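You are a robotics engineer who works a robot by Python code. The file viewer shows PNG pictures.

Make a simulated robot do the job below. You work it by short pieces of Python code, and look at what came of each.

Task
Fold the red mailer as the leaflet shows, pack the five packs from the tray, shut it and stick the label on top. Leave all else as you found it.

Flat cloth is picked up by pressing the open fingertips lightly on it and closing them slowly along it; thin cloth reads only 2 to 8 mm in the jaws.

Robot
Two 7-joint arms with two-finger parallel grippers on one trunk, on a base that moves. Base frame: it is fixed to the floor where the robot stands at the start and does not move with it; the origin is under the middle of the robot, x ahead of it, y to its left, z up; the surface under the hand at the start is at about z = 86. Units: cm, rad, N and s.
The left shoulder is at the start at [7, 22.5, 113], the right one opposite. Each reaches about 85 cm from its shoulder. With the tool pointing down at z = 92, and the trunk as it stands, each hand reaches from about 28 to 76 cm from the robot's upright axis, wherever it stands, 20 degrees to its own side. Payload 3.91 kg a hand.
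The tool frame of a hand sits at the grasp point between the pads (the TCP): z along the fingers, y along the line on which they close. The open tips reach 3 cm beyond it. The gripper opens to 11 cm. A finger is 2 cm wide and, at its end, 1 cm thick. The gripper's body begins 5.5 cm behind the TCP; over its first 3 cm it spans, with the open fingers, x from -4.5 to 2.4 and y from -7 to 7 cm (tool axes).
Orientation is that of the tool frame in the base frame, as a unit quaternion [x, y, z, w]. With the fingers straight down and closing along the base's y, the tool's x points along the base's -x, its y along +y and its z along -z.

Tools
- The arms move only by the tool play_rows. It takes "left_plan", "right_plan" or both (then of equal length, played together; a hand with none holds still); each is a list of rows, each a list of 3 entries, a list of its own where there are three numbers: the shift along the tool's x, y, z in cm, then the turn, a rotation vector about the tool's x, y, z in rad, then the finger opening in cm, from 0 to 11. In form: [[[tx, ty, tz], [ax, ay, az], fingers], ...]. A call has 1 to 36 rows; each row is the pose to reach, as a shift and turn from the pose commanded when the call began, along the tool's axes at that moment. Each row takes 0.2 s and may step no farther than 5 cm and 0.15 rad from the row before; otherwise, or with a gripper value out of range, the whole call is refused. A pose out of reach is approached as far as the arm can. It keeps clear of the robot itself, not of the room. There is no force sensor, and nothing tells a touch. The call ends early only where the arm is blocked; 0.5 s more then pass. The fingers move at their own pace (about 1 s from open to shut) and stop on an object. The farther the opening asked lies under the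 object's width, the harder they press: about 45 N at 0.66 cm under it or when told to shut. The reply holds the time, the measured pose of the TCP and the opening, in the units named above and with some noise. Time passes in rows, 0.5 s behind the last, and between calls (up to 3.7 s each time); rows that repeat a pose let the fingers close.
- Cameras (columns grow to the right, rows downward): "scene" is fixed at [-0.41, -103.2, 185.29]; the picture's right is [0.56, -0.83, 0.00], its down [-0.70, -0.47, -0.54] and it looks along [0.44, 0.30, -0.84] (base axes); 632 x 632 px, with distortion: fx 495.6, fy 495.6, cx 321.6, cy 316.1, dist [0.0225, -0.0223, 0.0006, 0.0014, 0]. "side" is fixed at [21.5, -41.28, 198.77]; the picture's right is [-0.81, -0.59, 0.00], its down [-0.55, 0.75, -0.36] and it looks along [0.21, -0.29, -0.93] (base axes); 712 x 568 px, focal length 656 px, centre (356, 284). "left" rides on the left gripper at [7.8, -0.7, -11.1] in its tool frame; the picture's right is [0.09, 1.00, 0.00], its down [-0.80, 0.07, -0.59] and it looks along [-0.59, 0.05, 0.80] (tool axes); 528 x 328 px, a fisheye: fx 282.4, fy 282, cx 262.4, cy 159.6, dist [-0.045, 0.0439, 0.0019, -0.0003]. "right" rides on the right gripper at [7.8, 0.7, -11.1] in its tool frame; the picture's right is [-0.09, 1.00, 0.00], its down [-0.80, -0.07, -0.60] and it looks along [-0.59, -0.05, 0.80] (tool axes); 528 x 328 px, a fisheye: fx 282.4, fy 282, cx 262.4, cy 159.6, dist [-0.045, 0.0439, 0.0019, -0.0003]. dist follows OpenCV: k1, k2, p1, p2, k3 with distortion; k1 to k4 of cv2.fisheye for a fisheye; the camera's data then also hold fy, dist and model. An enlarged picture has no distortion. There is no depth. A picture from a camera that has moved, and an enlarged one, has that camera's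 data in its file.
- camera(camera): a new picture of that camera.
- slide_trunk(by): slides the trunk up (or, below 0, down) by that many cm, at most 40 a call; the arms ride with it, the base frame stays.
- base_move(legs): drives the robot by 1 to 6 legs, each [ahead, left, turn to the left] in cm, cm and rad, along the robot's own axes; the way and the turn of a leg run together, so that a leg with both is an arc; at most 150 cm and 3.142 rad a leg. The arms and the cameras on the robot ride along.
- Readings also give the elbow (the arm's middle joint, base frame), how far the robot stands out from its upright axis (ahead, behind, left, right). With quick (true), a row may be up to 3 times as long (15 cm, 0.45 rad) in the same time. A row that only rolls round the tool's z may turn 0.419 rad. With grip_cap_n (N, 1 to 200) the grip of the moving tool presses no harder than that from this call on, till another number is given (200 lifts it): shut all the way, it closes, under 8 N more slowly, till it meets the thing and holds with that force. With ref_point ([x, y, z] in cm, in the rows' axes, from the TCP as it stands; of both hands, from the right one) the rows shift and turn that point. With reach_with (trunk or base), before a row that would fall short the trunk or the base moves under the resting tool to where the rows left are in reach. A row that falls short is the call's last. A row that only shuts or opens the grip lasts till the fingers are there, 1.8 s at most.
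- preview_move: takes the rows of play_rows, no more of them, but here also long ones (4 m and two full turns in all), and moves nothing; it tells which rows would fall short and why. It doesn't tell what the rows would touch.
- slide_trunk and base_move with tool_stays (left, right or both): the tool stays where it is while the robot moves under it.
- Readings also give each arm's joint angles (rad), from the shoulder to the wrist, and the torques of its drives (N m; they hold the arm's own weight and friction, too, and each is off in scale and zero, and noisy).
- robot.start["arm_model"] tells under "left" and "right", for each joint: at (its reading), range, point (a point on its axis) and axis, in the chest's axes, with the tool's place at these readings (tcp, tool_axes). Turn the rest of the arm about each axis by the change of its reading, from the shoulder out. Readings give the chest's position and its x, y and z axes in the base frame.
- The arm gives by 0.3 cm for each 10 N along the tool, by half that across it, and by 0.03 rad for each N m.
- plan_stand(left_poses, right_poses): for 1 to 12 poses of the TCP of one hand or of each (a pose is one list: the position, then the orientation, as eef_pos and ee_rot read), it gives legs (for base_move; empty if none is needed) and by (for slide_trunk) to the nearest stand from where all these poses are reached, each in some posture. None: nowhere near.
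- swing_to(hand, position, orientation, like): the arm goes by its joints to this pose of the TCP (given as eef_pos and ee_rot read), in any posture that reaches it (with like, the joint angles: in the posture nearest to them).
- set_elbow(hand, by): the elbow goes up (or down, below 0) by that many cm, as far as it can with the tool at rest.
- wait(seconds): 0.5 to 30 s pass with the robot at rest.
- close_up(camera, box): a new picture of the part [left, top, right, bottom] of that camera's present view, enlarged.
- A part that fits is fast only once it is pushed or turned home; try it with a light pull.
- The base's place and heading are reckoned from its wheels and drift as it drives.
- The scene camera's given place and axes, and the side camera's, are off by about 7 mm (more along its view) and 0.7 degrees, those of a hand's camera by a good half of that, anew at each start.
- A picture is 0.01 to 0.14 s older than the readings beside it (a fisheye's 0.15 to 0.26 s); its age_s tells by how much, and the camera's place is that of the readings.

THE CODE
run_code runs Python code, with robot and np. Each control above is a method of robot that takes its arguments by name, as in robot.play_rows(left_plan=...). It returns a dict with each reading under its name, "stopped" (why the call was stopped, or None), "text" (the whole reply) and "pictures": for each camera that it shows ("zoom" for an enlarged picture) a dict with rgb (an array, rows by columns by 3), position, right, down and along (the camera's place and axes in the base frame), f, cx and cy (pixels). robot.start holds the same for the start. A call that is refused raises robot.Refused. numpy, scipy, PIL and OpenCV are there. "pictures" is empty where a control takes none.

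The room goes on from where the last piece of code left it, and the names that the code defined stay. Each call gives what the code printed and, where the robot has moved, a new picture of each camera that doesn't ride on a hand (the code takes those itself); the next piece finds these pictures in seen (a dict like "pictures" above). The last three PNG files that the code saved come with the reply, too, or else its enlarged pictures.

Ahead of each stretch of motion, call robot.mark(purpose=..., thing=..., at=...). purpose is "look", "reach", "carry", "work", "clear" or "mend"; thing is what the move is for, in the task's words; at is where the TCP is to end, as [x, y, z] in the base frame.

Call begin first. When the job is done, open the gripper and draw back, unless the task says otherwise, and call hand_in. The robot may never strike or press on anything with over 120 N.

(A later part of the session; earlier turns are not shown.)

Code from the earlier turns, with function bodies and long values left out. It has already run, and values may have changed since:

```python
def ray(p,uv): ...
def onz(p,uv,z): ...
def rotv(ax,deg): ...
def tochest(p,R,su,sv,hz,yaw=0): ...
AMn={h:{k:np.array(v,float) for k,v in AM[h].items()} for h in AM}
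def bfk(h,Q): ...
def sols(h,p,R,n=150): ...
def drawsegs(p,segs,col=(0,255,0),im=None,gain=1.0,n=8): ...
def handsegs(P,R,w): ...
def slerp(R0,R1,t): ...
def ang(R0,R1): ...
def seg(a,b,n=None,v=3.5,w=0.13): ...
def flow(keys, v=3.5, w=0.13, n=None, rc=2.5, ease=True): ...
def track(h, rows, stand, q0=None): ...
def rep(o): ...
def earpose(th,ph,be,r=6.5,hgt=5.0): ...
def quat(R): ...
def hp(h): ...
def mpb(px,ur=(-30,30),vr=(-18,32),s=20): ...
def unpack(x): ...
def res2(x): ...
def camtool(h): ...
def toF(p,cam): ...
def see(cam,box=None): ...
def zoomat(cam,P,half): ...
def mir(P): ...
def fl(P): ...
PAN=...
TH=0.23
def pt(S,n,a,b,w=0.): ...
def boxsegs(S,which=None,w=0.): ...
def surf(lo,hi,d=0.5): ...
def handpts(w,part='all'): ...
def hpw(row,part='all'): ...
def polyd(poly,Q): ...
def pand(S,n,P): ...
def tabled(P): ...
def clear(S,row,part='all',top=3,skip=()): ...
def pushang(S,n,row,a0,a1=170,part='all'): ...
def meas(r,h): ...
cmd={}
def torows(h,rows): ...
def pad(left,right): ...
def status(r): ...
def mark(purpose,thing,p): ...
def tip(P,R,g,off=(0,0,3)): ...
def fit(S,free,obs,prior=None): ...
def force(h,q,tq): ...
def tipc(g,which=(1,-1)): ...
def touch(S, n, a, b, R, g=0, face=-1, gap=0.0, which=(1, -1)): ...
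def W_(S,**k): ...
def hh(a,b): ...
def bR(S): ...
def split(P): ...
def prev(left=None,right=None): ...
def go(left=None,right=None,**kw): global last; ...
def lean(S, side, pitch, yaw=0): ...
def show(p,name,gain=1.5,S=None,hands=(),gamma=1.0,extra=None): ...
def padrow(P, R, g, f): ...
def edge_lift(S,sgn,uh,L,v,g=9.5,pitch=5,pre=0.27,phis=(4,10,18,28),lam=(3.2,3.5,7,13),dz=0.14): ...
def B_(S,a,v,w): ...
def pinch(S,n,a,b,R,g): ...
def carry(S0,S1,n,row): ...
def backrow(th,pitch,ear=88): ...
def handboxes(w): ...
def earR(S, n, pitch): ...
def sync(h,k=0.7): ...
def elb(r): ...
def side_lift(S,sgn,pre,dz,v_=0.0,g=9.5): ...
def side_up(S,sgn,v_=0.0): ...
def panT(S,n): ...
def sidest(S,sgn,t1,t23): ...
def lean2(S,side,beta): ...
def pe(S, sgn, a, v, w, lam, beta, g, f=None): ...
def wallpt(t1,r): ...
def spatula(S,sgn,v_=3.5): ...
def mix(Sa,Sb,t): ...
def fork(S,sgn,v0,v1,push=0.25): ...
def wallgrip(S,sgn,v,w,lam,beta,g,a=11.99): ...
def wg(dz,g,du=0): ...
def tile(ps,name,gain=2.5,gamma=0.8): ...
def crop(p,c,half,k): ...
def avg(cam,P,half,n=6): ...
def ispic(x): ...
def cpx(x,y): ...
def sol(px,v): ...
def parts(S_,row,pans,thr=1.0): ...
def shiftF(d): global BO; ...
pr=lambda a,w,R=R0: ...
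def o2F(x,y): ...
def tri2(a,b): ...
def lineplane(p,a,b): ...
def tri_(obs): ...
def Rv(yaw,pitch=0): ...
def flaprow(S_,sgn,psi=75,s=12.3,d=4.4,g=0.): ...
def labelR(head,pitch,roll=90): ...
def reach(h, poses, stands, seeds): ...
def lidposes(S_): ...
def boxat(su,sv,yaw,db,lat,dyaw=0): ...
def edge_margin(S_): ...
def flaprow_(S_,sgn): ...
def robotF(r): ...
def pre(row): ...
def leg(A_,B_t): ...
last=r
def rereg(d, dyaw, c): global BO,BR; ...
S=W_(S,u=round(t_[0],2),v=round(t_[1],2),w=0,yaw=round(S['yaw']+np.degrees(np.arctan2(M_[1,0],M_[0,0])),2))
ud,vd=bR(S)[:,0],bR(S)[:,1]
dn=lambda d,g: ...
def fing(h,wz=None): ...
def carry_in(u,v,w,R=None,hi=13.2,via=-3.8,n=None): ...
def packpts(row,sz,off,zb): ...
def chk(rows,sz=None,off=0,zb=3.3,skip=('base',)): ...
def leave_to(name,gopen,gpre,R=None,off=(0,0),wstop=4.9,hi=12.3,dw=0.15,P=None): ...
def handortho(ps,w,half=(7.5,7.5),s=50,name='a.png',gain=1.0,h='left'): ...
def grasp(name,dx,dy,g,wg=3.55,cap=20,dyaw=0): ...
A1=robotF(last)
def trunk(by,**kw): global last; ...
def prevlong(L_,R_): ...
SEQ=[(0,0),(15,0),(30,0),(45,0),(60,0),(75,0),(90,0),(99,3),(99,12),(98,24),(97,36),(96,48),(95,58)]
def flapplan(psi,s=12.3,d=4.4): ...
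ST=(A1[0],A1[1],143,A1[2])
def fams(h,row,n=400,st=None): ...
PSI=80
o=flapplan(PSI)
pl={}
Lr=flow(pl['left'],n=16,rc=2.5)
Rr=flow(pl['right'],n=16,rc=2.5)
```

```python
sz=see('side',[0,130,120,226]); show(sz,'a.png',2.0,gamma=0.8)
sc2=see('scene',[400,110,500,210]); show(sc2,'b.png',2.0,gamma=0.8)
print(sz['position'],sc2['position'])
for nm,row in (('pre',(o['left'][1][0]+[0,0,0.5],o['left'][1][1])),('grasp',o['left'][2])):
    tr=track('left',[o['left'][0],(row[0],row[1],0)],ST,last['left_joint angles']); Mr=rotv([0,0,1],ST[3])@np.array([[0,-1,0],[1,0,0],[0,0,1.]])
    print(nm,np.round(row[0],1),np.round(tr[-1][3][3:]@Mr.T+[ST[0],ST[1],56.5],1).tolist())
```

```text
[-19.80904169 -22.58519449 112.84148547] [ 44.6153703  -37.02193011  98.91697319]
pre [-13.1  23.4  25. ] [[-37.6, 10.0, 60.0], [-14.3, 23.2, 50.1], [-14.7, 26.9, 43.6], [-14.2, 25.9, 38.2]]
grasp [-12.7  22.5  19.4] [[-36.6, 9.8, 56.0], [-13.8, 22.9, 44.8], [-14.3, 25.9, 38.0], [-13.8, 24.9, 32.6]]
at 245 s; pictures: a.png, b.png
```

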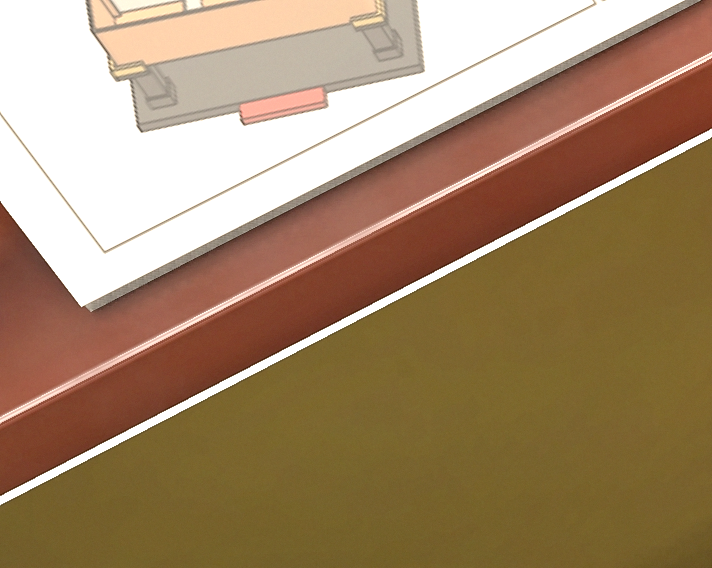

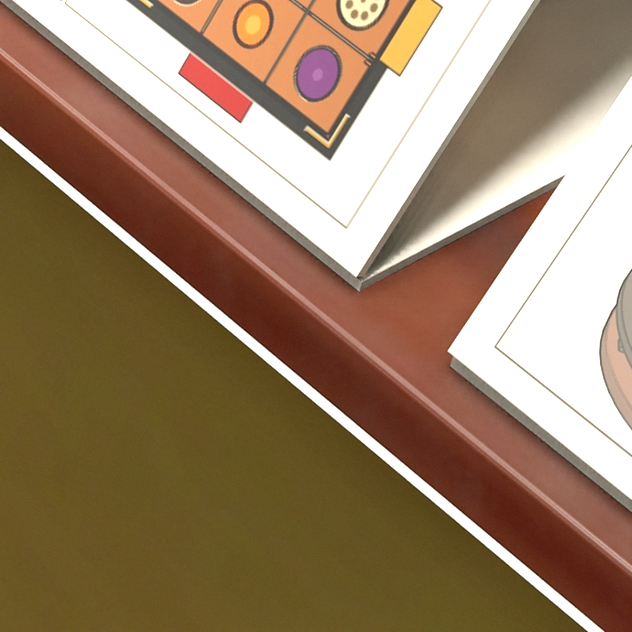

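```python
E=[onz(sz,np.array(p,float),49.7) for p in [(0,424),(712,60)]]+[onz(sc2,np.array(p,float),49.7) for p in [(0,50),(632,578)]]
print(np.round(E,2)); kk=np.polyfit([e[0] for e in E],[e[1] for e in E],1); print(kk)
for p,px in ((sz,(356,322)),(sc2,(316,403))):
    d=ray(p,np.array(px,float)); n=np.array([-kk[0],1,0]); t=(kk[1]-n@p['position'])/(n@d); print('lower edge',np.round(p['position']+t*d,2))
m=AMn['left']; print(np.round(m['point'],1)); print(np.round(m['axis'],2)); print(m['tcp'],m['at'])
w1=see('side',[170,220,330,348]); show(w1,'a.png',1.6)
def armpts(h,q,st=None):
    st=st or ST; T,A_,pts,axs=bfk(h,np.array([q],float)); Mr=rotv([0,0,1],st[3])@np.array([[0,-1,0],[1,0,0],[0,0,1.]])
    return pts[0]@Mr.T+[st[0],st[1],st[2]-86.3],axs[0]@Mr.T,T[0]@Mr.T+[st[0],st[1],st[2]-86.3]
P,Ax,T=armpts('left',last['left_joint angles']); print(np.round(P,1),np.round(Ax,2),T,meas(last,'left')[0])
show(w1,'a.png',1.6,extra=[(P[i]-4*Ax[i],P[i]+4*Ax[i]) for i in (4,5,6)]+[(P[3],P[4])])
w2=see('scene',[130,30,330,230]); show(w2,'b.png',2.2,gamma=0.8,extra=[(P[i]-4*Ax[i],P[i]+4*Ax[i]) for i in (4,5,6)]+[(P[3],P[4])])
```

```text
[[-21.41  29.53  49.7 ]
 [ -7.42  25.96  49.7 ]
 [ 10.46  21.44  49.7 ]
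 [ 31.22  15.94  49.7 ]]
[-0.25785702 24.04500658]
lower edge [-15.47  28.03  47.6 ]
lower edge [22.19 18.32 47.58]
[[ 6.7 15.8  0. ]
 [ 6.7 22.8 -0. ]
 [10.5 22.3  8.1]
 [20.4 19.7 26.5]
 [36.7 -2.8 19.6]
 [43.4 -3.7 16.4]
 [43.4 -3.7 10.9]]
[[ 0.   -1.    0.  ]
 [-0.91  0.    0.42]
 [-0.42  0.05 -0.91]
 [ 0.72  0.62 -0.3 ]
 [-0.43  0.06 -0.9 ]
 [ 0.14  0.99 -0.  ]
 [-0.    0.    1.  ]]
[43.5  -3.77 -2.6 ] [ 2.70212 -0.05341 -2.24118  1.57865 -0.77388  1.1212  -3.00162]
[[-44.5 -21.9  56.7]
 [-49.7 -17.3  56.7]
 [-46.8  -8.8  56.7]
 [-38.1  10.5  56.1]
 [-11.9   4.5  46.4]
 [-11.8   4.6  38.9]
 [-11.5   5.1  33.5]] [[ 0.75 -0.66  0.  ]
 [-0.01 -0.    1.  ]
 [-0.33 -0.94 -0.  ]
 [-0.32  0.12 -0.94]
 [-0.3  -0.95 -0.02]
 [-0.95  0.3  -0.02]
 [-0.05 -0.1   0.99]] [-10.78112096   6.47820815  20.05788503] [-9.85693796  6.75413274 19.43445492]
at 245 s; pictures: a.png, b.png
```

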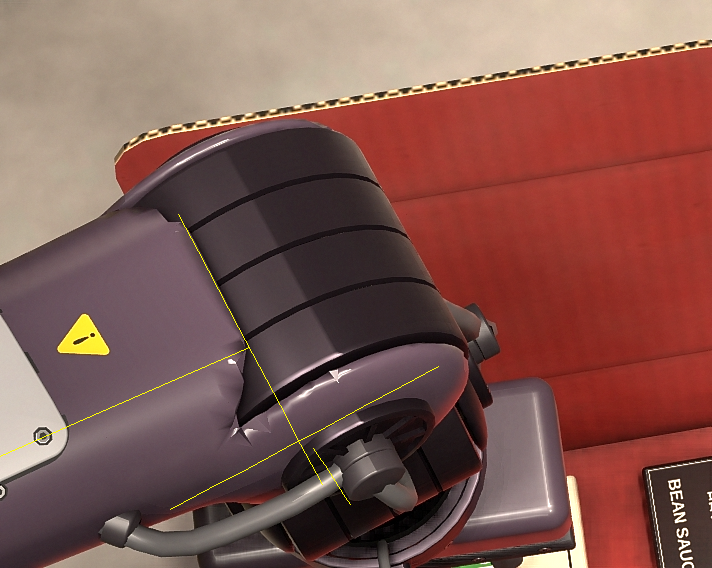

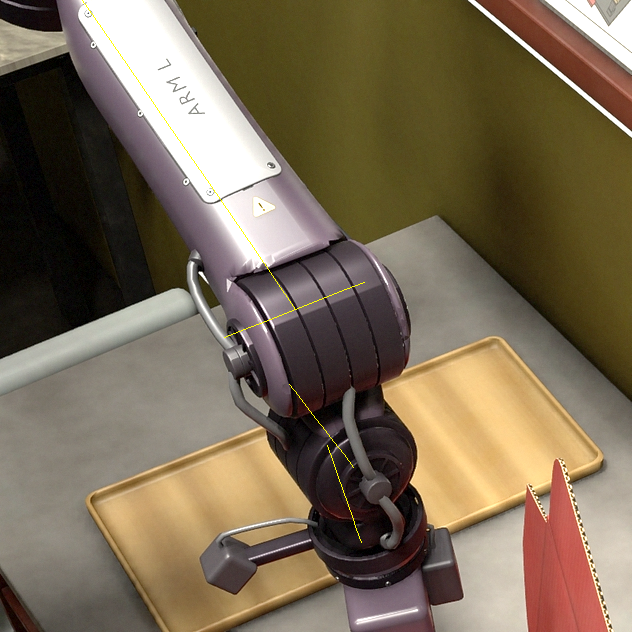

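```python
def shelfd(P):
    a=(24.05-0.258*P[0]-P[1])*0.968; b=47.5-P[2]
    return np.hypot(max(a,0),max(b,0)) if (a>0 or b>0) else max(a,b)
def armchk(h,rows,q0=None):
    tr=track(h,rows,ST,last[h+'_joint angles'] if q0 is None else q0); out=[]
    for q,e_,mg,_ in tr:
        P,Ax,T=armpts(h,q); out.append((round(float(min(shelfd(P[4]),shelfd(P[5]),shelfd(P[3])-2,shelfd((P[3]+P[4])/2))-5.5),1),round(float(mg),2) if e_<0.1 else -round(float(e_),1)))
    return out
SEQ=[(0,11),(8,10.5),(16,9),(24,7.5),(32,6),(40,4.5),(48,3.5),(56,2.5),(64,2),(72,2),(80,2.5),(88,3.5),(95,6),(99,11),(100,18),(100,26),(99,34),(98,41),(97,48),(96,53),(95,56)]
def flaprows(seq,S_=None,g=0.,psi=None):
    S_=S_ or S; psi=psi or PSI
    return {h:[flaprow(W_(S_,lid=ld,**{n:th}),sgn,psi,12.3,4.4,g) for th,ld in seq] for h,sgn,n in (('left',-1,'fL'),('right',1,'fR'))}
G0=flaprows(SEQ[:1],g=7.5); pl={}
for h,sgn in (('left',-1),('right',1)):
    g0=G0[h][0]; pre_=(g0[0]-g0[1][:,2]*5.3,g0[1],7.5)
    mid=(B_(S,sgn*(15 if sgn<0 else 21),1.0,24.5),slerp(cmd[h][1],g0[1],0.65),7)
    pl[h]=flow([cmd[h],mid,pre_,g0],n=15,rc=2.0)
for a_,b_ in zip(pl['left'],pl['right']): print(clear(S,a_,top=2),clear(S,b_,top=2),hh(a_,b_))
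FRW=flaprows(SEQ[1:])
print(armchk('left',pl['left']+FRW['left']))
prevlong(pl['left']+FRW['left'],pl['right']+FRW['right'])
for (th,ld),a_,b_ in zip(SEQ[1:],FRW['left'],FRW['right']):
    S1=W_(S,lid=ld,fL=th,fR=th); R_,t_=panT(S1,'fL'); pol=np.array(PAN['fL'][3]); Pp=np.vstack([np.linspace(pol[i],pol[i+1],12) for i in range(len(pol)-2)]); Pw=np.c_[Pp,np.full(len(Pp),-TH/2)]@R_.T+t_
    print(th,ld,clear(S1,a_,top=2,skip=('fL',)),hh(a_,b_),'flap-wall',round(float(min(pand(S1,n,Pw) for n in ('sL','iL','wL'))),2))
```

```text
[('tuck', 6.89), ('lid', 7.51)] [('fR', 9.59), ('lid', 14.3)] 21.8
[('tuck', 6.7), ('lid', 7.58)] [('fR', 8.47), ('lid', 13.11)] 21.6
[('tuck', 6.55), ('lid', 7.31)] [('fR', 7.28), ('lid', 11.81)] 21.6
[('tuck', 6.44), ('fL', 6.72)] [('fR', 6.13), ('lid', 10.52)] 21.8
[('fL', 6.13), ('lid', 6.29)] [('fR', 4.89), ('lid', 9.15)] 22.1
[('fL', 5.54), ('lid', 6.07)] [('fR', 3.88), ('lid', 7.89)] 22.8
[('fL', 4.98), ('lid', 6.09)] [('fR', 2.94), ('lid', 6.73)] 23.9
[('fL', 4.56), ('lid', 6.3)] [('fR', 2.29), ('lid', 5.77)] 25.2
[('fL', 3.78), ('lid', 5.95)] [('fR', 1.94), ('lid', 4.91)] 25.4
[('fL', 2.53), ('lid', 4.99)] [('fR', 1.51), ('lid', 4.23)] 25.0
[('fL', 1.8), ('lid', 4.33)] [('fR', 1.11), ('lid', 3.84)] 25.0
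[('fL', 1.62), ('lid', 3.96)] [('fR', 1.07), ('tuck', 3.38)] 25.3
[('fL', 1.38), ('lid', 3.74)] [('fR', 1.07), ('tuck', 2.77)] 25.6
[('fL', 1.07), ('tuck', 2.95)] [('fR', 1.06), ('tuck', 2.45)] 25.0
[('fL', 1.06), ('tuck', 2.2)] [('fR', 1.06), ('tuck', 2.2)] 24.3
[(15.2, 0.28), (14.8, 0.3), (14.3, 0.32), (13.7, 0.35), (13.0, 0.38), (12.2, 0.38), (11.4, 0.4), (10.3, 0.4), (8.9, 0.42), (7.3, 0.44), (5.8, 0.44), (4.3, 0.44), (3.3, 0.45), (3.5, 0.48), (3.5, 0.51), (4.0, 0.5), (4.2, 0.47), (4.3, 0.45), (4.5, 0.42), (4.6, 0.39), (5.0, 0.36), (5.2, 0.33), (5.8, 0.31), (6.4, 0.29), (7.3, 0.29), (8.3, 0.29), (9.7, 0.29), (11.8, 0.28), (14.7, 0.26), (16.4, 0.3), (17.3, 0.46), (17.5, 0.6), (16.7, 0.31), (16.4, 0.12), (16.6, 0.04)]
every row is in reach
8 10.5 [('tuck', 1.45), ('lid', 2.88)] 23.8 flap-wall 0.51
16 9 [('tuck', 1.43), ('lid', 2.87)] 23.3 flap-wall 0.38
24 7.5 [('tuck', 1.39), ('lid', 2.86)] 22.7 flap-wall 0.27
32 6 [('tuck', 1.34), ('lid', 2.84)] 21.4 flap-wall 0.2
40 4.5 [('tuck', 1.28), ('lid', 2.83)] 19.6 flap-wall 0.24
48 3.5 [('tuck', 1.21), ('lid', 2.82)] 17.9 flap-wall 0.23
56 2.5 [('tuck', 1.14), ('lid', 2.81)] 16.2 flap-wall 0.18
64 2 [('tuck', 1.07), ('lid', 2.8)] 14.7 flap-wall 0.15
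72 2 [('tuck', 0.99), ('lid', 2.8)] 13.3 flap-wall 0.17
80 2.5 [('tuck', 0.92), ('lid', 2.8)] 12.1 flap-wall 0.27
88 3.5 [('tuck', 0.84), ('lid', 2.79)] 11.1 flap-wall 0.35
95 6 [('tuck', 0.66), ('lid', 2.7)] 9.5 flap-wall 0.43
99 11 [('tuck', 0.53), ('lid', 2.6)] 8.4 flap-wall 0.48
100 18 [('tuck', 0.5), ('lid', 2.58)] 8.1 flap-wall 0.49
100 26 [('tuck', 0.5), ('lid', 2.58)] 8.1 flap-wall 0.49
99 34 [('tuck', 0.53), ('lid', 2.6)] 8.4 flap-wall 0.47
98 41 [('tuck', 0.57), ('lid', 2.63)] 8.6 flap-wall 0.46
97 48 [('tuck', 0.6), ('lid', 2.65)] 8.9 flap-wall 0.45
96 53 [('tuck', 0.63), ('sL', 2.3)] 9.2 flap-wall 0.44
95 56 [('tuck', 0.66), ('sL', 1.77)] 9.5 flap-wall 0.42
at 245 s; pictures: scene, side
```

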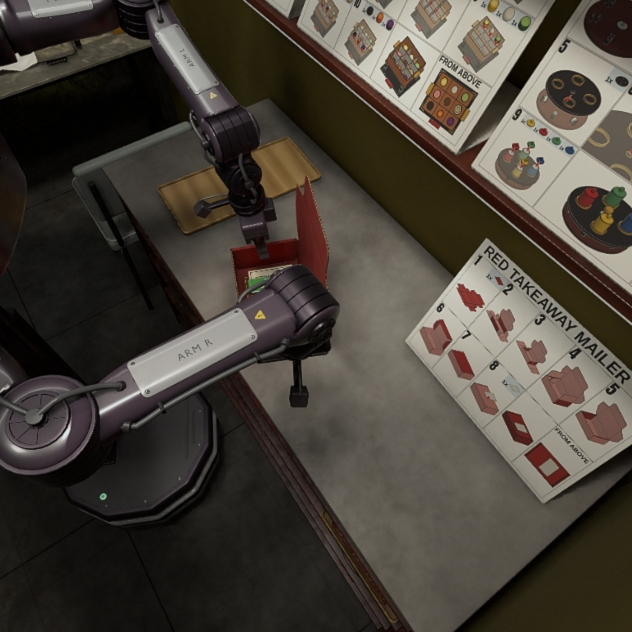

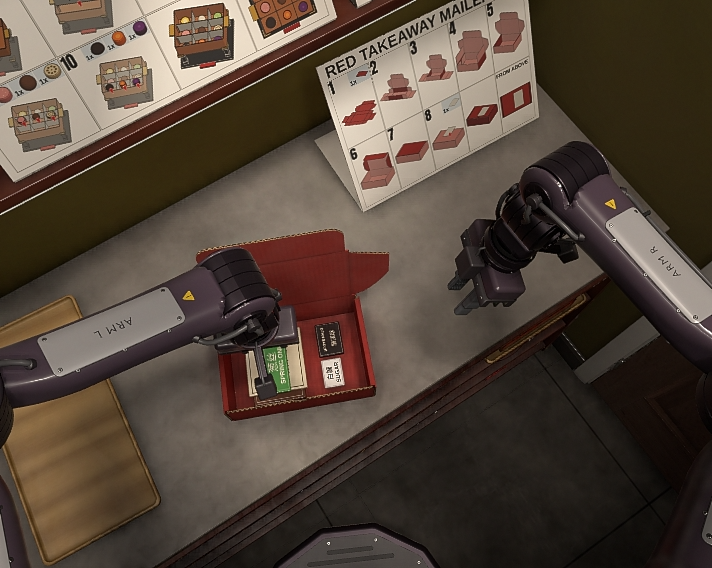

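```python
def flaprows(seq,S_=None,g=0.,psi=None):
    S_=S_ or S; psi=psi or PSI
    return {h:[flaprow(W_(S_,lid=ld,**{n:th}),sgn,psi,12.3,4.6,g) for th,ld in seq] for h,sgn,n in (('left',-1,'fL'),('right',1,'fR'))}
G0=flaprows(SEQ[:1],g=8.2); pl={}
for h,sgn in (('left',-1),('right',1)):
    g0=G0[h][0]; pre_=(g0[0]-g0[1][:,2]*5.3,g0[1],8.2)
    mid=(B_(S,sgn*(15 if sgn<0 else 21),1.0,24.5),slerp(cmd[h][1],g0[1],0.65),8.2)
    pl[h]=flow([cmd[h],mid,pre_,g0],n=15,rc=2.0)
mark('reach','side flaps of the lid',pl['left'][-1][0]); go(pl['left'],pl['right'])
hl=see('left'); show(hl,'a.png',1.2,S=S); hr=see('right'); show(hr,'b.png',1.2,S=S)
```

```text
t 249.1 stopped None
  left at [-14.24  20.69  19.18] err [ 0.07 -0.06 -0.18] rot [ 0.3  0.1 -0.3] g 8.22 q [1.68, 0.61, -2.16, 1.36, -0.87, 0.23, 0.86] tq [19.8, -0.5, 7.7, -1.7, 0.4, -0.0, -0.0]
  right at [10.72  1.53 19.24] err [-0.15 -0.03 -0.12] rot [-0.3 -0.2 -0. ] g 8.21 q [1.43, 0.37, -1.71, 1.08, -1.16, 0.05, 0.64] tq [16.3, -0.4, 6.5, 0.2, 0.3, -0.0, 0.1]
at 249 s; pictures: scene, side, a.png, b.png
```

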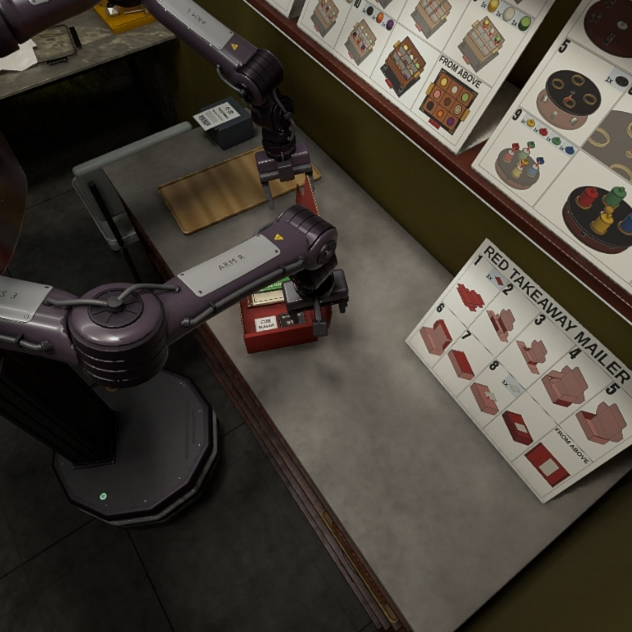

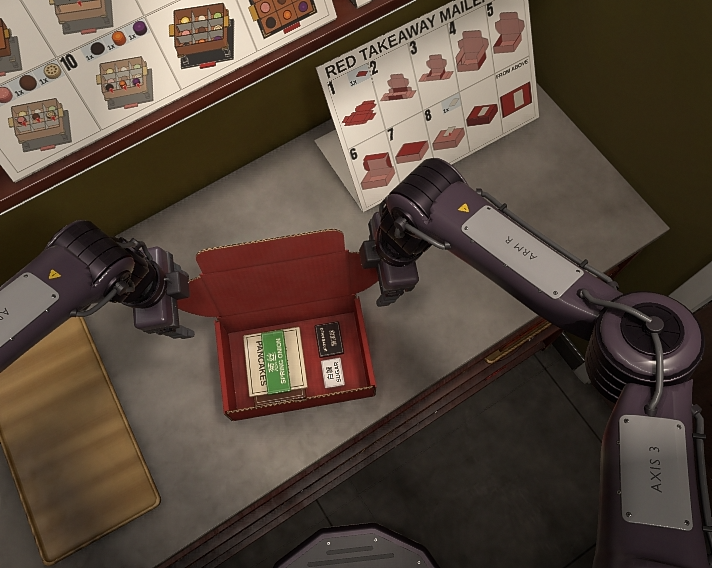

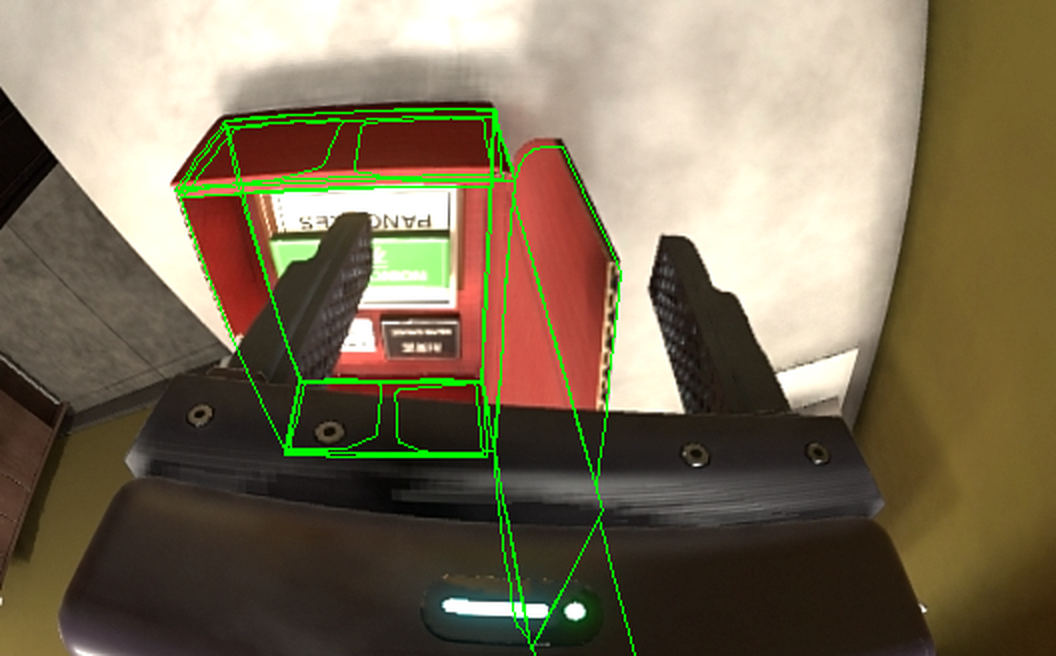

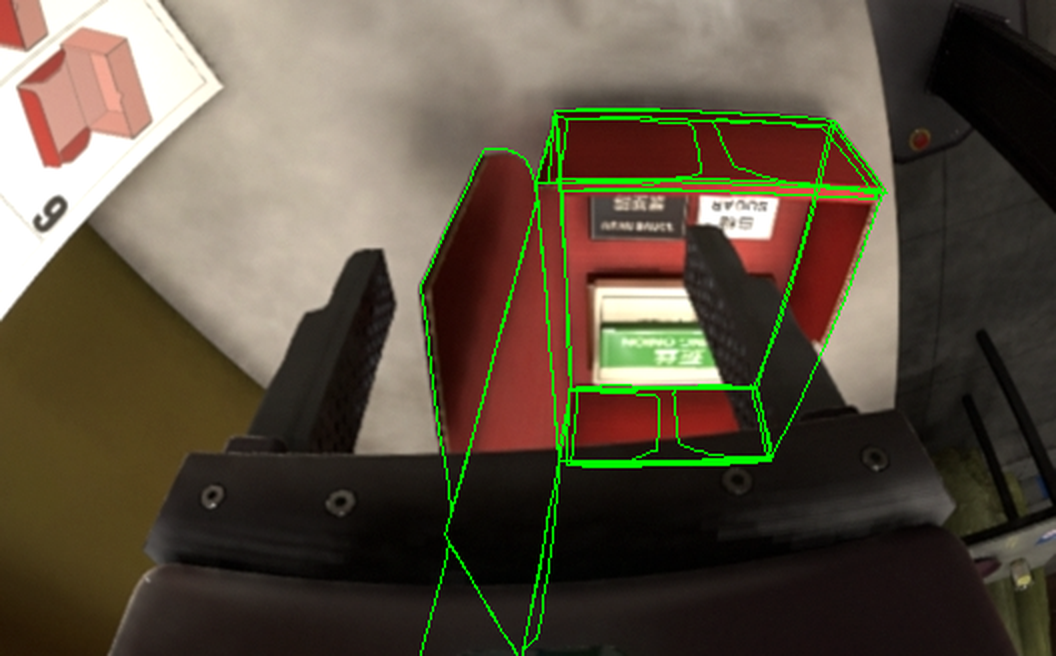

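```python
SL=W_(S,u=S['u']-0.22*ud[0],v=S['v']-0.22*ud[1],w=0.12); SR=W_(S,w=0.1)
def both(seq,g=0.): return flaprows(seq,SL,g)['left'],flaprows(seq,SR,g)['right']
l0,r0_=both(SEQ[:1],3.0); l1,r1_=both(SEQ[:1],0.0)
mark('reach','side flaps of the lid',l1[0][0]); go(l0+l1+l1,r0_+r1_+r1_,grip_cap_n=14)
if max(last['left_gripper_width'],last['right_gripper_width'])>0.5: go(l1*3,r1_*3)
Lr,Rr=both(SEQ[1:15])
mark('work','side flaps of the lid: fold them in',Lr[-1][0]); go(Lr,Rr)
S1=W_(S,lid=18,fL=100,fR=100)
Z1=zoomat('side',pt(S,'base',0,3,8),105); show(Z1,'c.png',1.4,S=S1)
hl=see('left'); show(hl,'a.png',1.2,S=S1); hr=see('right'); show(hr,'b.png',1.2,S=S1)
```

```text
t 256.3 stopped None
  left at [-14.41  20.8   19.3 ] err [ 0.07 -0.09 -0.18] rot [-0.  -0.1 -0.4] g 0.26 q [1.68, 0.62, -2.15, 1.36, -0.88, 0.24, 0.85] tq [19.0, -0.2, 7.4, -1.2, 0.5, -0.1, -0.0]
  right at [10.66  1.55 19.38] err [-0.21 -0.02 -0.08] rot [-0.3  0.2  0.1] g 0.23 q [1.43, 0.37, -1.7, 1.08, -1.17, 0.05, 0.64] tq [17.5, 0.1, 6.7, -0.4, 0.4, -0.2, 0.0]
t 259.6 stopped None
  left at [-13.96  12.55  18.2 ] err [-0.17 -0.37 -0.06] rot [-0.1  0.1 -0.5] g 0.26 q [1.47, 0.65, -1.88, 1.73, -1.06, -0.5, 2.83] tq [17.6, 0.8, 8.2, -0.3, -0.0, -0.8, 0.1]
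  right at [2.790e+00 1.000e-02 1.826e+01] err [-0.21 -0.1   0.02] rot [-0.3  0.1  0.1] g 0.23 q [1.29, 0.39, -1.62, 1.52, -1.2, -0.6, 2.7] tq [14.3, -0.1, 6.8, 0.2, 0.1, -0.7, 0.1]
at 260 s; pictures: scene, side, c.png, a.png, b.png
```

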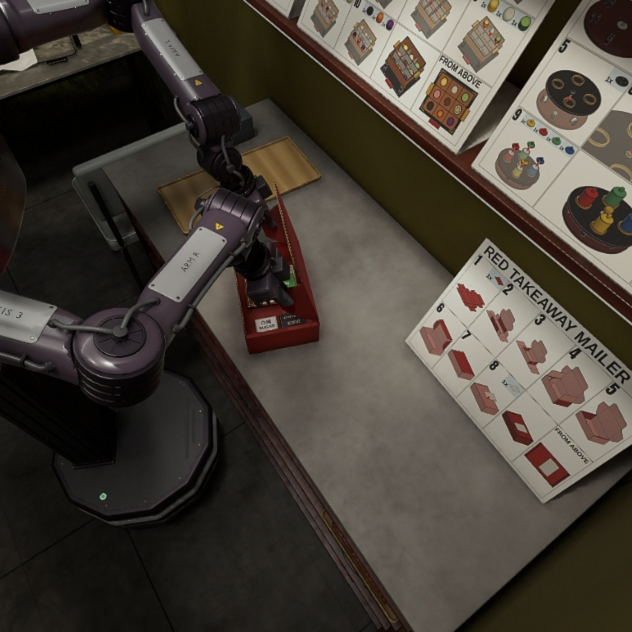

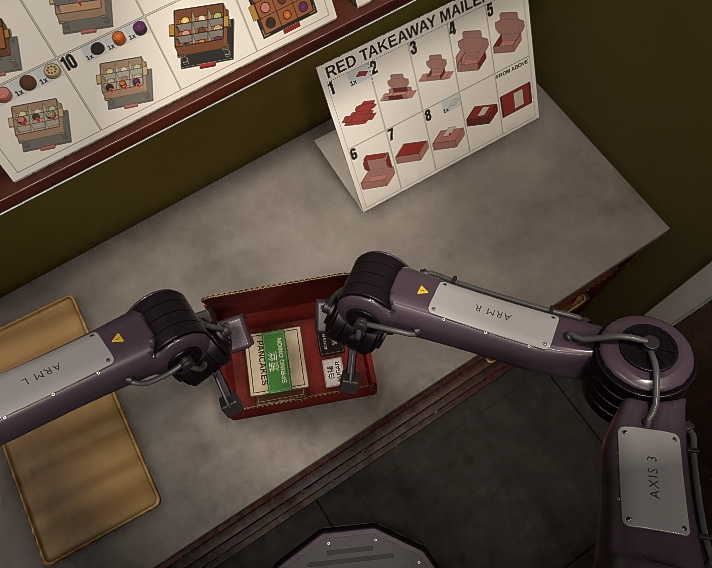

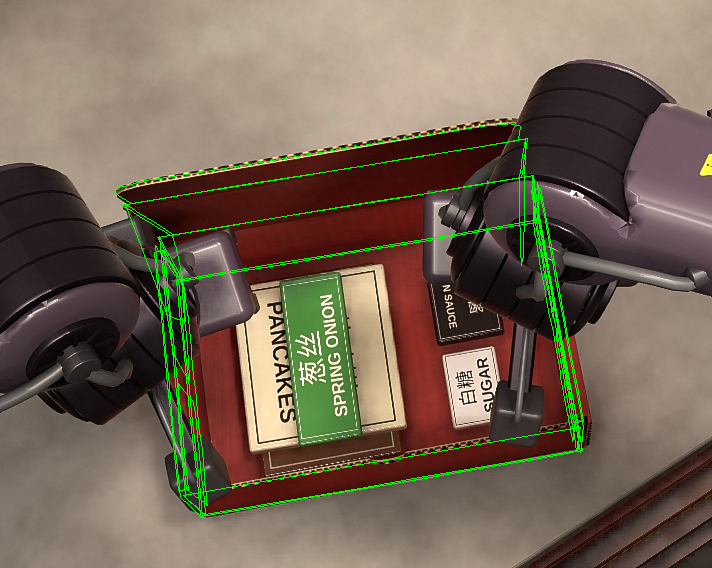

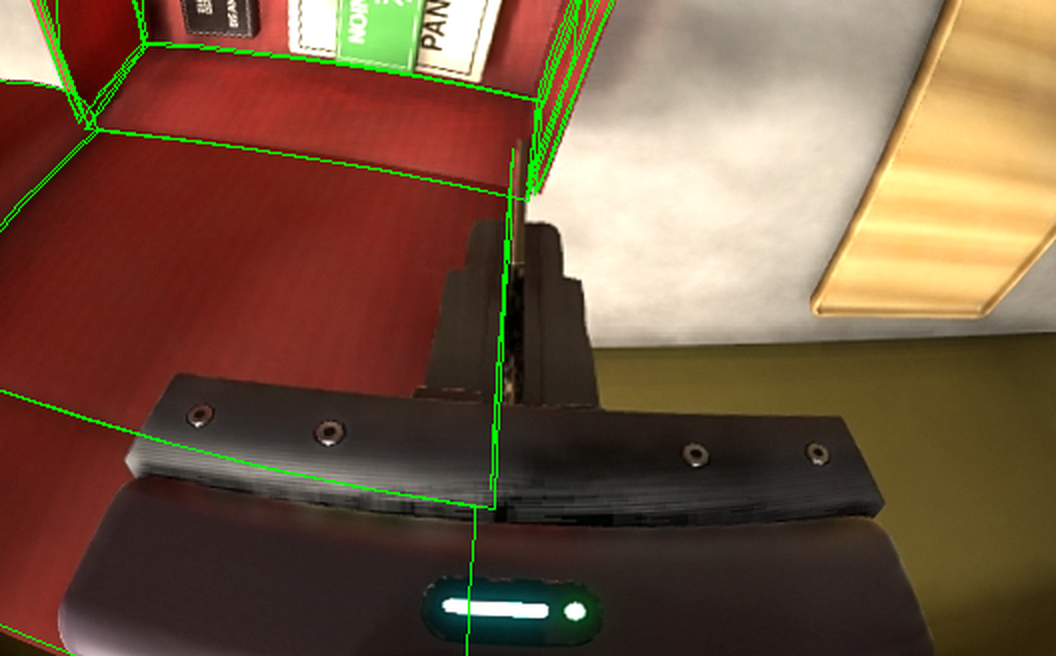

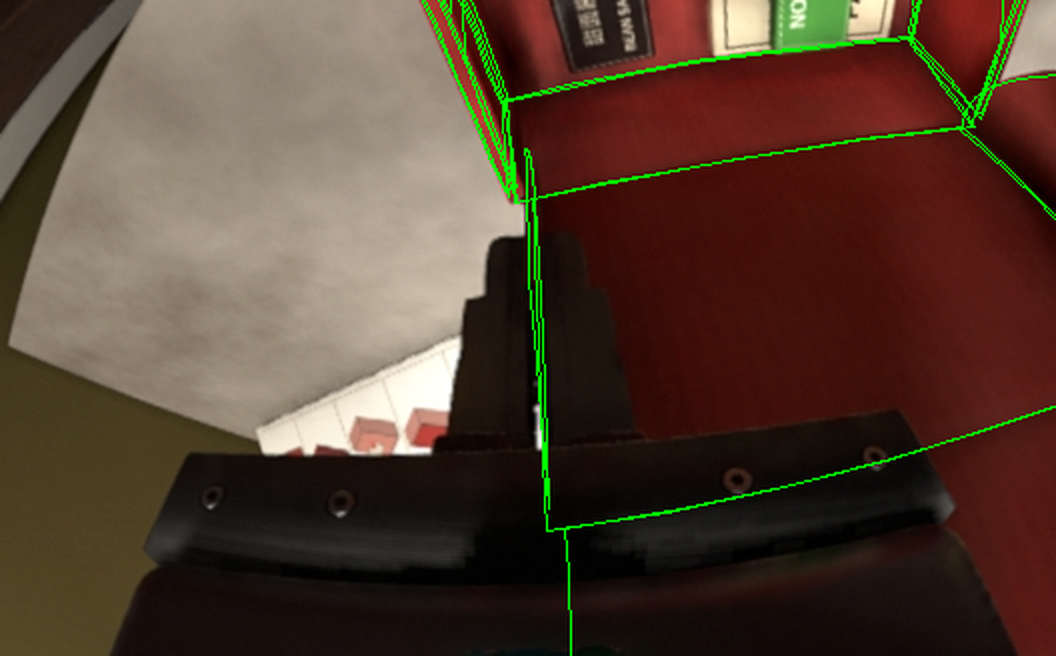

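```python
Z2=zoomat('scene',pt(S,'base',10,0,5),50); show(Z2,'a.png',2.2,S=S1,gamma=0.8); show(Z2,'b.png',2.2,gamma=0.8)
Z1=zoomat('side',pt(S,'base',8,-7,3),40); show(Z1,'c.png',1.6,S=S1)
```

```text
at 260 s; pictures: a.png, b.png, c.png
```

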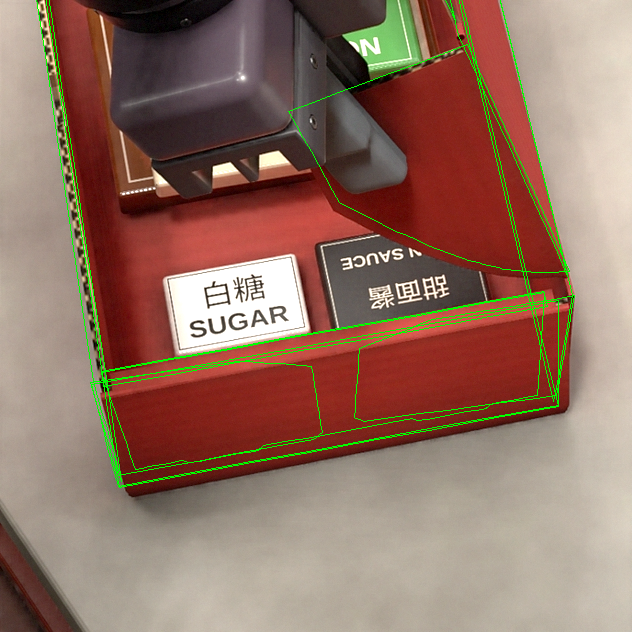

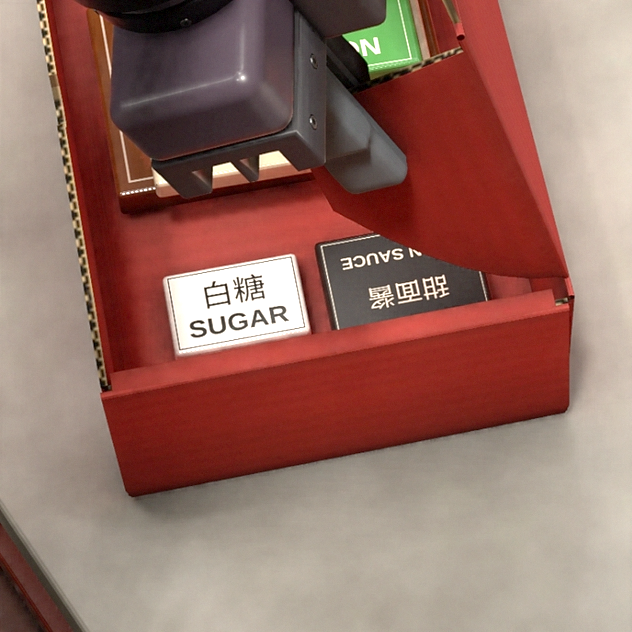

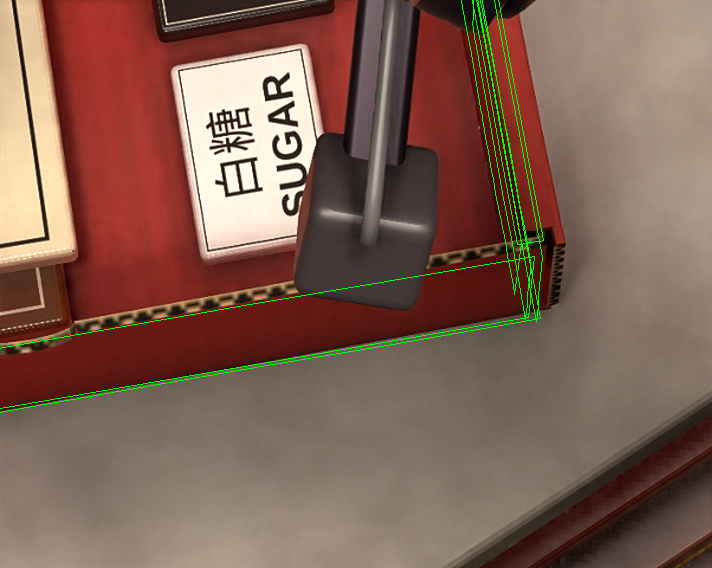

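```python
Lr,Rr=both(SEQ[15:]); prev(Lr,Rr)
mark('work','lid of the mailer: bring its side flaps inside the walls',Lr[-1][0]); go(Lr,Rr)
S1=W_(S,lid=56,fL=95,fR=95)
Z2=zoomat('scene',pt(S,'base',6,-1,9),65); show(Z2,'a.png',2.2,S=S1,gamma=0.8)
Z1=zoomat('side',pt(S,'base',0,0,8),105); show(Z1,'b.png',1.4,S=S1)
hl=see('left'); hr=see('right'); tile([hl,hr],'c.png',1.3,0.9)
```

```text
6 rows: every row is in reach
t 261.6 stopped None
  left at [-17.37   8.9   11.44] err [-0.04 -0.03 -0.08] rot [ 0.1 -0.  -0.3] g 0.26 q [1.2, 0.54, -2.53, 1.76, 0.95, -1.22, 1.62] tq [10.3, 1.0, 2.7, 2.5, 0.8, -0.5, 0.1]
  right at [-0.17 -4.41 11.49] err [-0.27 -0.06 -0.01] rot [-0.1 -0.3  0.2] g 0.23 q [1.4, 0.21, -2.54, 1.72, 0.02, -1.3, 2.54] tq [12.9, -0.6, 4.2, 0.5, 0.9, -1.1, 0.2]
at 262 s; pictures: scene, side, a.png, b.png, c.png
```

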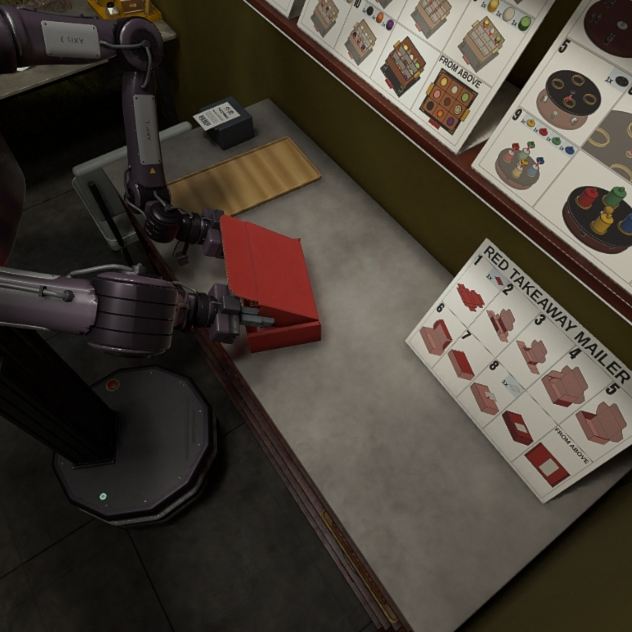

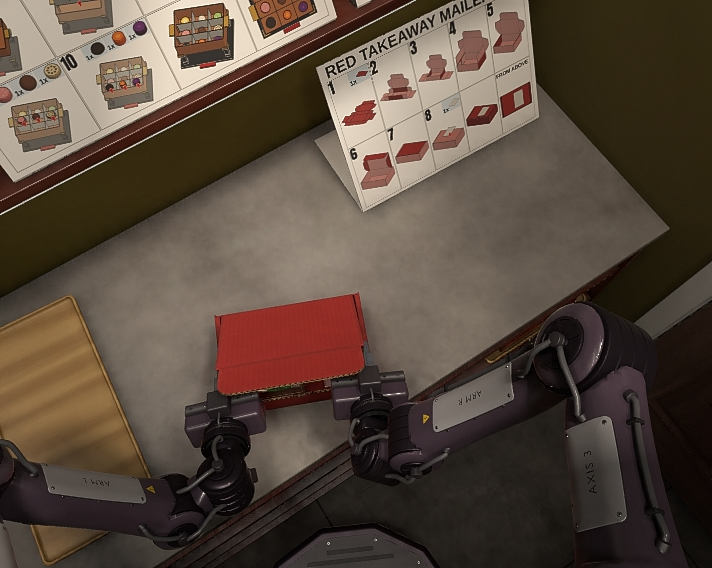

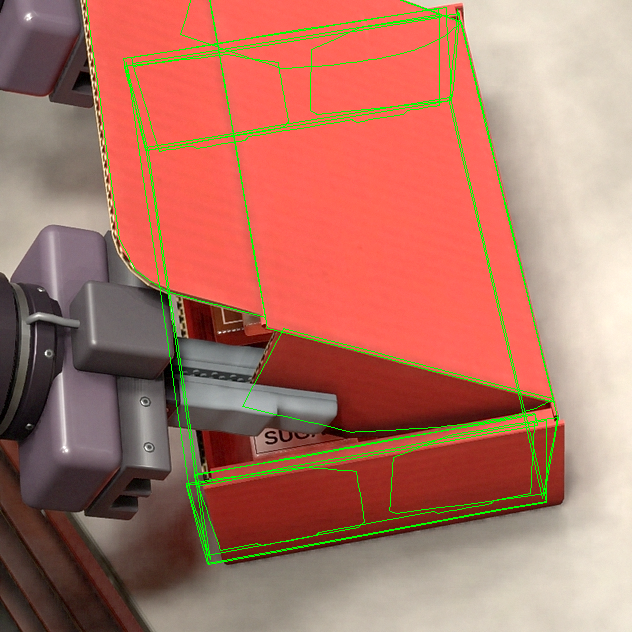

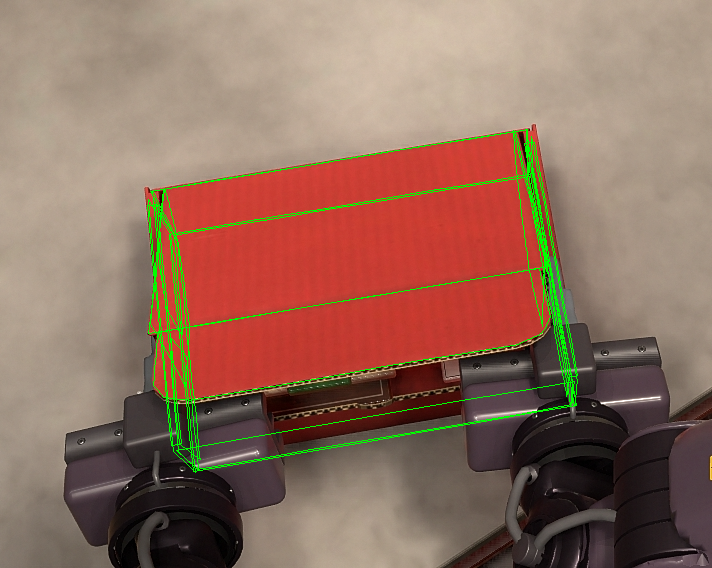

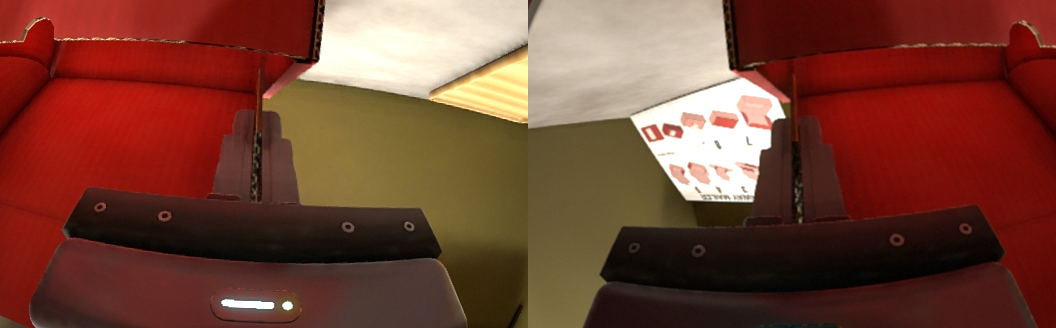

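```python
Z2=avg('scene',pt(S,'base',6,-1,9),65,3); Z1=avg('side',pt(S,'base',0,0,8),105,3)
best=None
S2=W_(S,u=S['u']+0.2*ud[0]+0.72*vd[0],v=S['v']+0.2*ud[1]+0.72*vd[1],back=90.3,lid=50.3,fL=95,fR=95,wR=88.3,wL=88.3,tuck=0)
show(Z2,'a.png',1.9,S=S2,gamma=0.8); show(Z1,'b.png',1.4,S=S2)
```

```text
at 262 s; pictures: a.png, b.png
```

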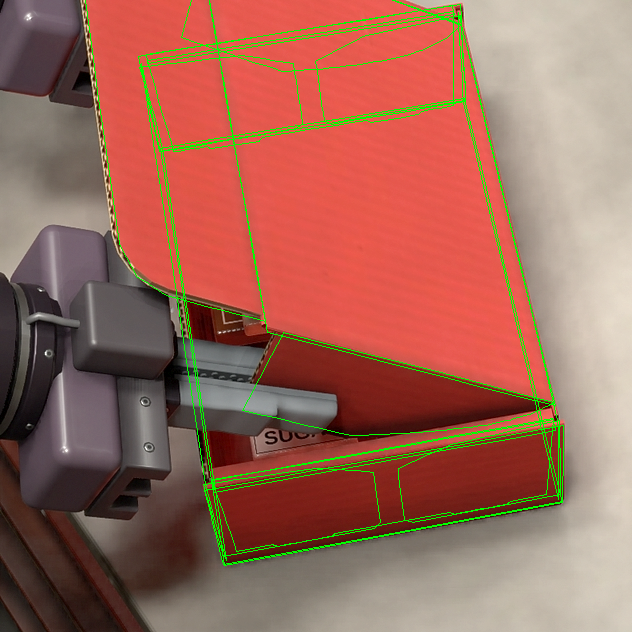

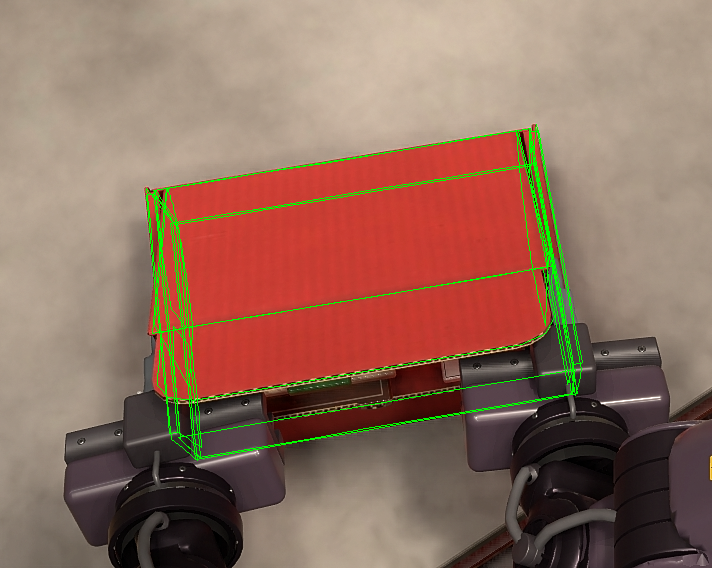

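```python
S=dict(S2); ud,vd=bR(S)[:,0],bR(S)[:,1]
def tst(al,th,back=85.): return W_(S,back=back,lid=180-back-al,tuck=th,fL=90,fR=90)
def tuckrow(al,th,be,u=4.0,back=85.,r1=5.5,gap=0.,yaw=0):
    S_=tst(al,th,back); R=lean(S,0,be,yaw) if yaw==0 else rotv([0,0,1],yaw)@lean(S,0,be)
    x,r=(1,r1) if th-al<be else (-1,r1-2)
    return (pt(S_,'tuck',u,30.62+r,-TH-gap)-R@np.array([x,0,3.]),R,0.)
TSEQ=[(39.5,6,18),(39,16,21),(38.5,27,24),(38,38,26),(37,50,29),(36,62,32),(35,73,34),(33.5,84,37),(32,94,39),(30,103,41),(28,109,42),(25.5,111,42),(23,111,42),(20.7,110,42)]
TR=[tuckrow(*t_) for t_ in TSEQ]
c=cmd['left']; z=c[1][:,2]; T0=tuckrow(39.4,0,18,back=89,gap=0.35)
rel=[(c[0],c[1],1.8)]
k=[(c[0],c[1],1.8),(c[0]-5.2*z,c[1],1.8),(c[0]-8*z-4.3*ud+[0,0,1.5],lean(S,0,52),1.0),(B_(S,-12.5,-13.5,25.5),lean(S,0,36),0),(T0[0]+[0,0,2.2]-3*ud,T0[1],0),T0]
rows=flow(k,n=16,rc=1.5)
for r_ in rows: print(clear(S,r_,top=2),hh(r_,cmd['right']))
prevlong(rel+rows+TR,None); print(armchk('left',rows+TR))
for t_,r_ in zip(TSEQ,TR): S_=tst(*t_[:2]); print(t_,clear(S_,r_,top=3),np.round(bR(S).T@(pt(S_,'tuck',0,37.2,-TH)-[S['u'],S['v'],0]),2))
```

```text
[('fL', 0.37), ('tuck', 1.08)] 9.6
[('fL', 0.37), ('tuck', 1.67)] 9.7
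[('fL', 1.85), ('tuck', 3.1)] 10.6
[('fL', 3.48), ('tuck', 3.8)] 12.6
[('tuck', 4.09), ('lid', 5.08)] 13.9
[('tuck', 3.24), ('lid', 5.72)] 13.5
[('tuck', 2.66), ('lid', 7.1)] 13.0
[('tuck', 3.34), ('lid', 8.94)] 12.9
[('tuck', 2.92), ('lid', 9.16)] 11.8
[('tuck', 2.24), ('lid', 8.52)] 10.2
[('tuck', 1.87), ('lid', 7.97)] 9.0
[('tuck', 1.62), ('lid', 7.52)] 8.2
[('tuck', 1.73), ('lid', 7.14)] 7.2
[('tuck', 1.9), ('lid', 6.74)] 6.1
[('tuck', 1.3), ('lid', 5.82)] 4.8
[('tuck', 0.45), ('lid', 4.8)] 3.6
left hand would fall short: row 23, 24, 25, 26, 27, 28, 29, 30, 31 (row 23: the arm would meet the other arm; short by 0.5 cm and 0.017 rad; the last pose is in reach with the trunk moved by -10.0 cm; with reach_with the robot looks for a place from which the rows are in reach)
[(17.8, 0.1), (18.6, 0.11), (18.9, 0.09), (20.1, 0.25), (21.7, 0.35), (22.9, 0.23), (28.6, 0.14), (32.4, 0.09), (31.5, 0.12), (30.5, 0.19), (29.6, 0.27), (28.7, 0.23), (27.7, 0.18), (27.0, 0.14), (27.5, 0.17), (28.2, 0.2), (28.4, 0.21), (30.2, 0.27), (31.9, 0.33), (33.1, 0.38), (34.6, 0.45), (33.6, 0.51), (32.2, 0.55), (30.0, 0.59), (28.6, 0.62), (27.4, 0.64), (27.0, 0.66), (27.1, 0.67), (27.1, 0.68), (27.2, 0.69)]
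(39.5, 6, 18) [('tuck', 0.0), ('lid', 4.55), ('fR', 8.09)] [ 0.   -8.73 20.67]
(39, 16, 21) [('tuck', 0.0), ('lid', 4.33), ('fR', 7.94)] [ 0.   -9.41 19.52]
(38.5, 27, 24) [('tuck', 0.0), ('lid', 4.07), ('fR', 7.78)] [-0.   -9.91 18.16]
(38, 38, 26) [('tuck', 0.0), ('lid', 3.8), ('fR', 7.61)] [ -0.   -10.15  16.75]
(37, 50, 29) [('tuck', 0.0), ('lid', 3.58), ('fR', 7.38)] [ -0.   -10.17  15.05]
(36, 62, 32) [('tuck', 0.0), ('lid', 3.44), ('front', 6.83)] [ 0.   -9.86 13.42]
(35, 73, 34) [('tuck', 0.0), ('lid', 3.41), ('front', 5.71)] [-0.   -9.31 12.02]
(33.5, 84, 37) [('tuck', 0.0), ('lid', 3.34), ('front', 4.71)] [ 0.   -8.56 10.64]
(32, 94, 39) [('tuck', 0.0), ('lid', 3.18), ('front', 3.91)] [ 0.   -7.7   9.55]
(30, 103, 41) [('tuck', 0.0), ('lid', 2.94), ('front', 3.15)] [-0.   -6.82  8.58]
(28, 109, 42) [('tuck', 0.0), ('front', 2.59), ('lid', 2.64)] [-0.   -6.19  7.88]
(25.5, 111, 42) [('tuck', 0.0), ('front', 1.97), ('lid', 2.45)] [ 0.   -5.98  7.21]
(23, 111, 42) [('tuck', 0.0), ('front', 1.34), ('lid', 2.34)] [ 0.   -5.97  6.58]
(20.7, 110, 42) [('tuck', 0.0), ('front', 0.76), ('lid', 2.28)] [ 0.   -6.05  6.  ]
at 262 s; pictures: scene, side
```

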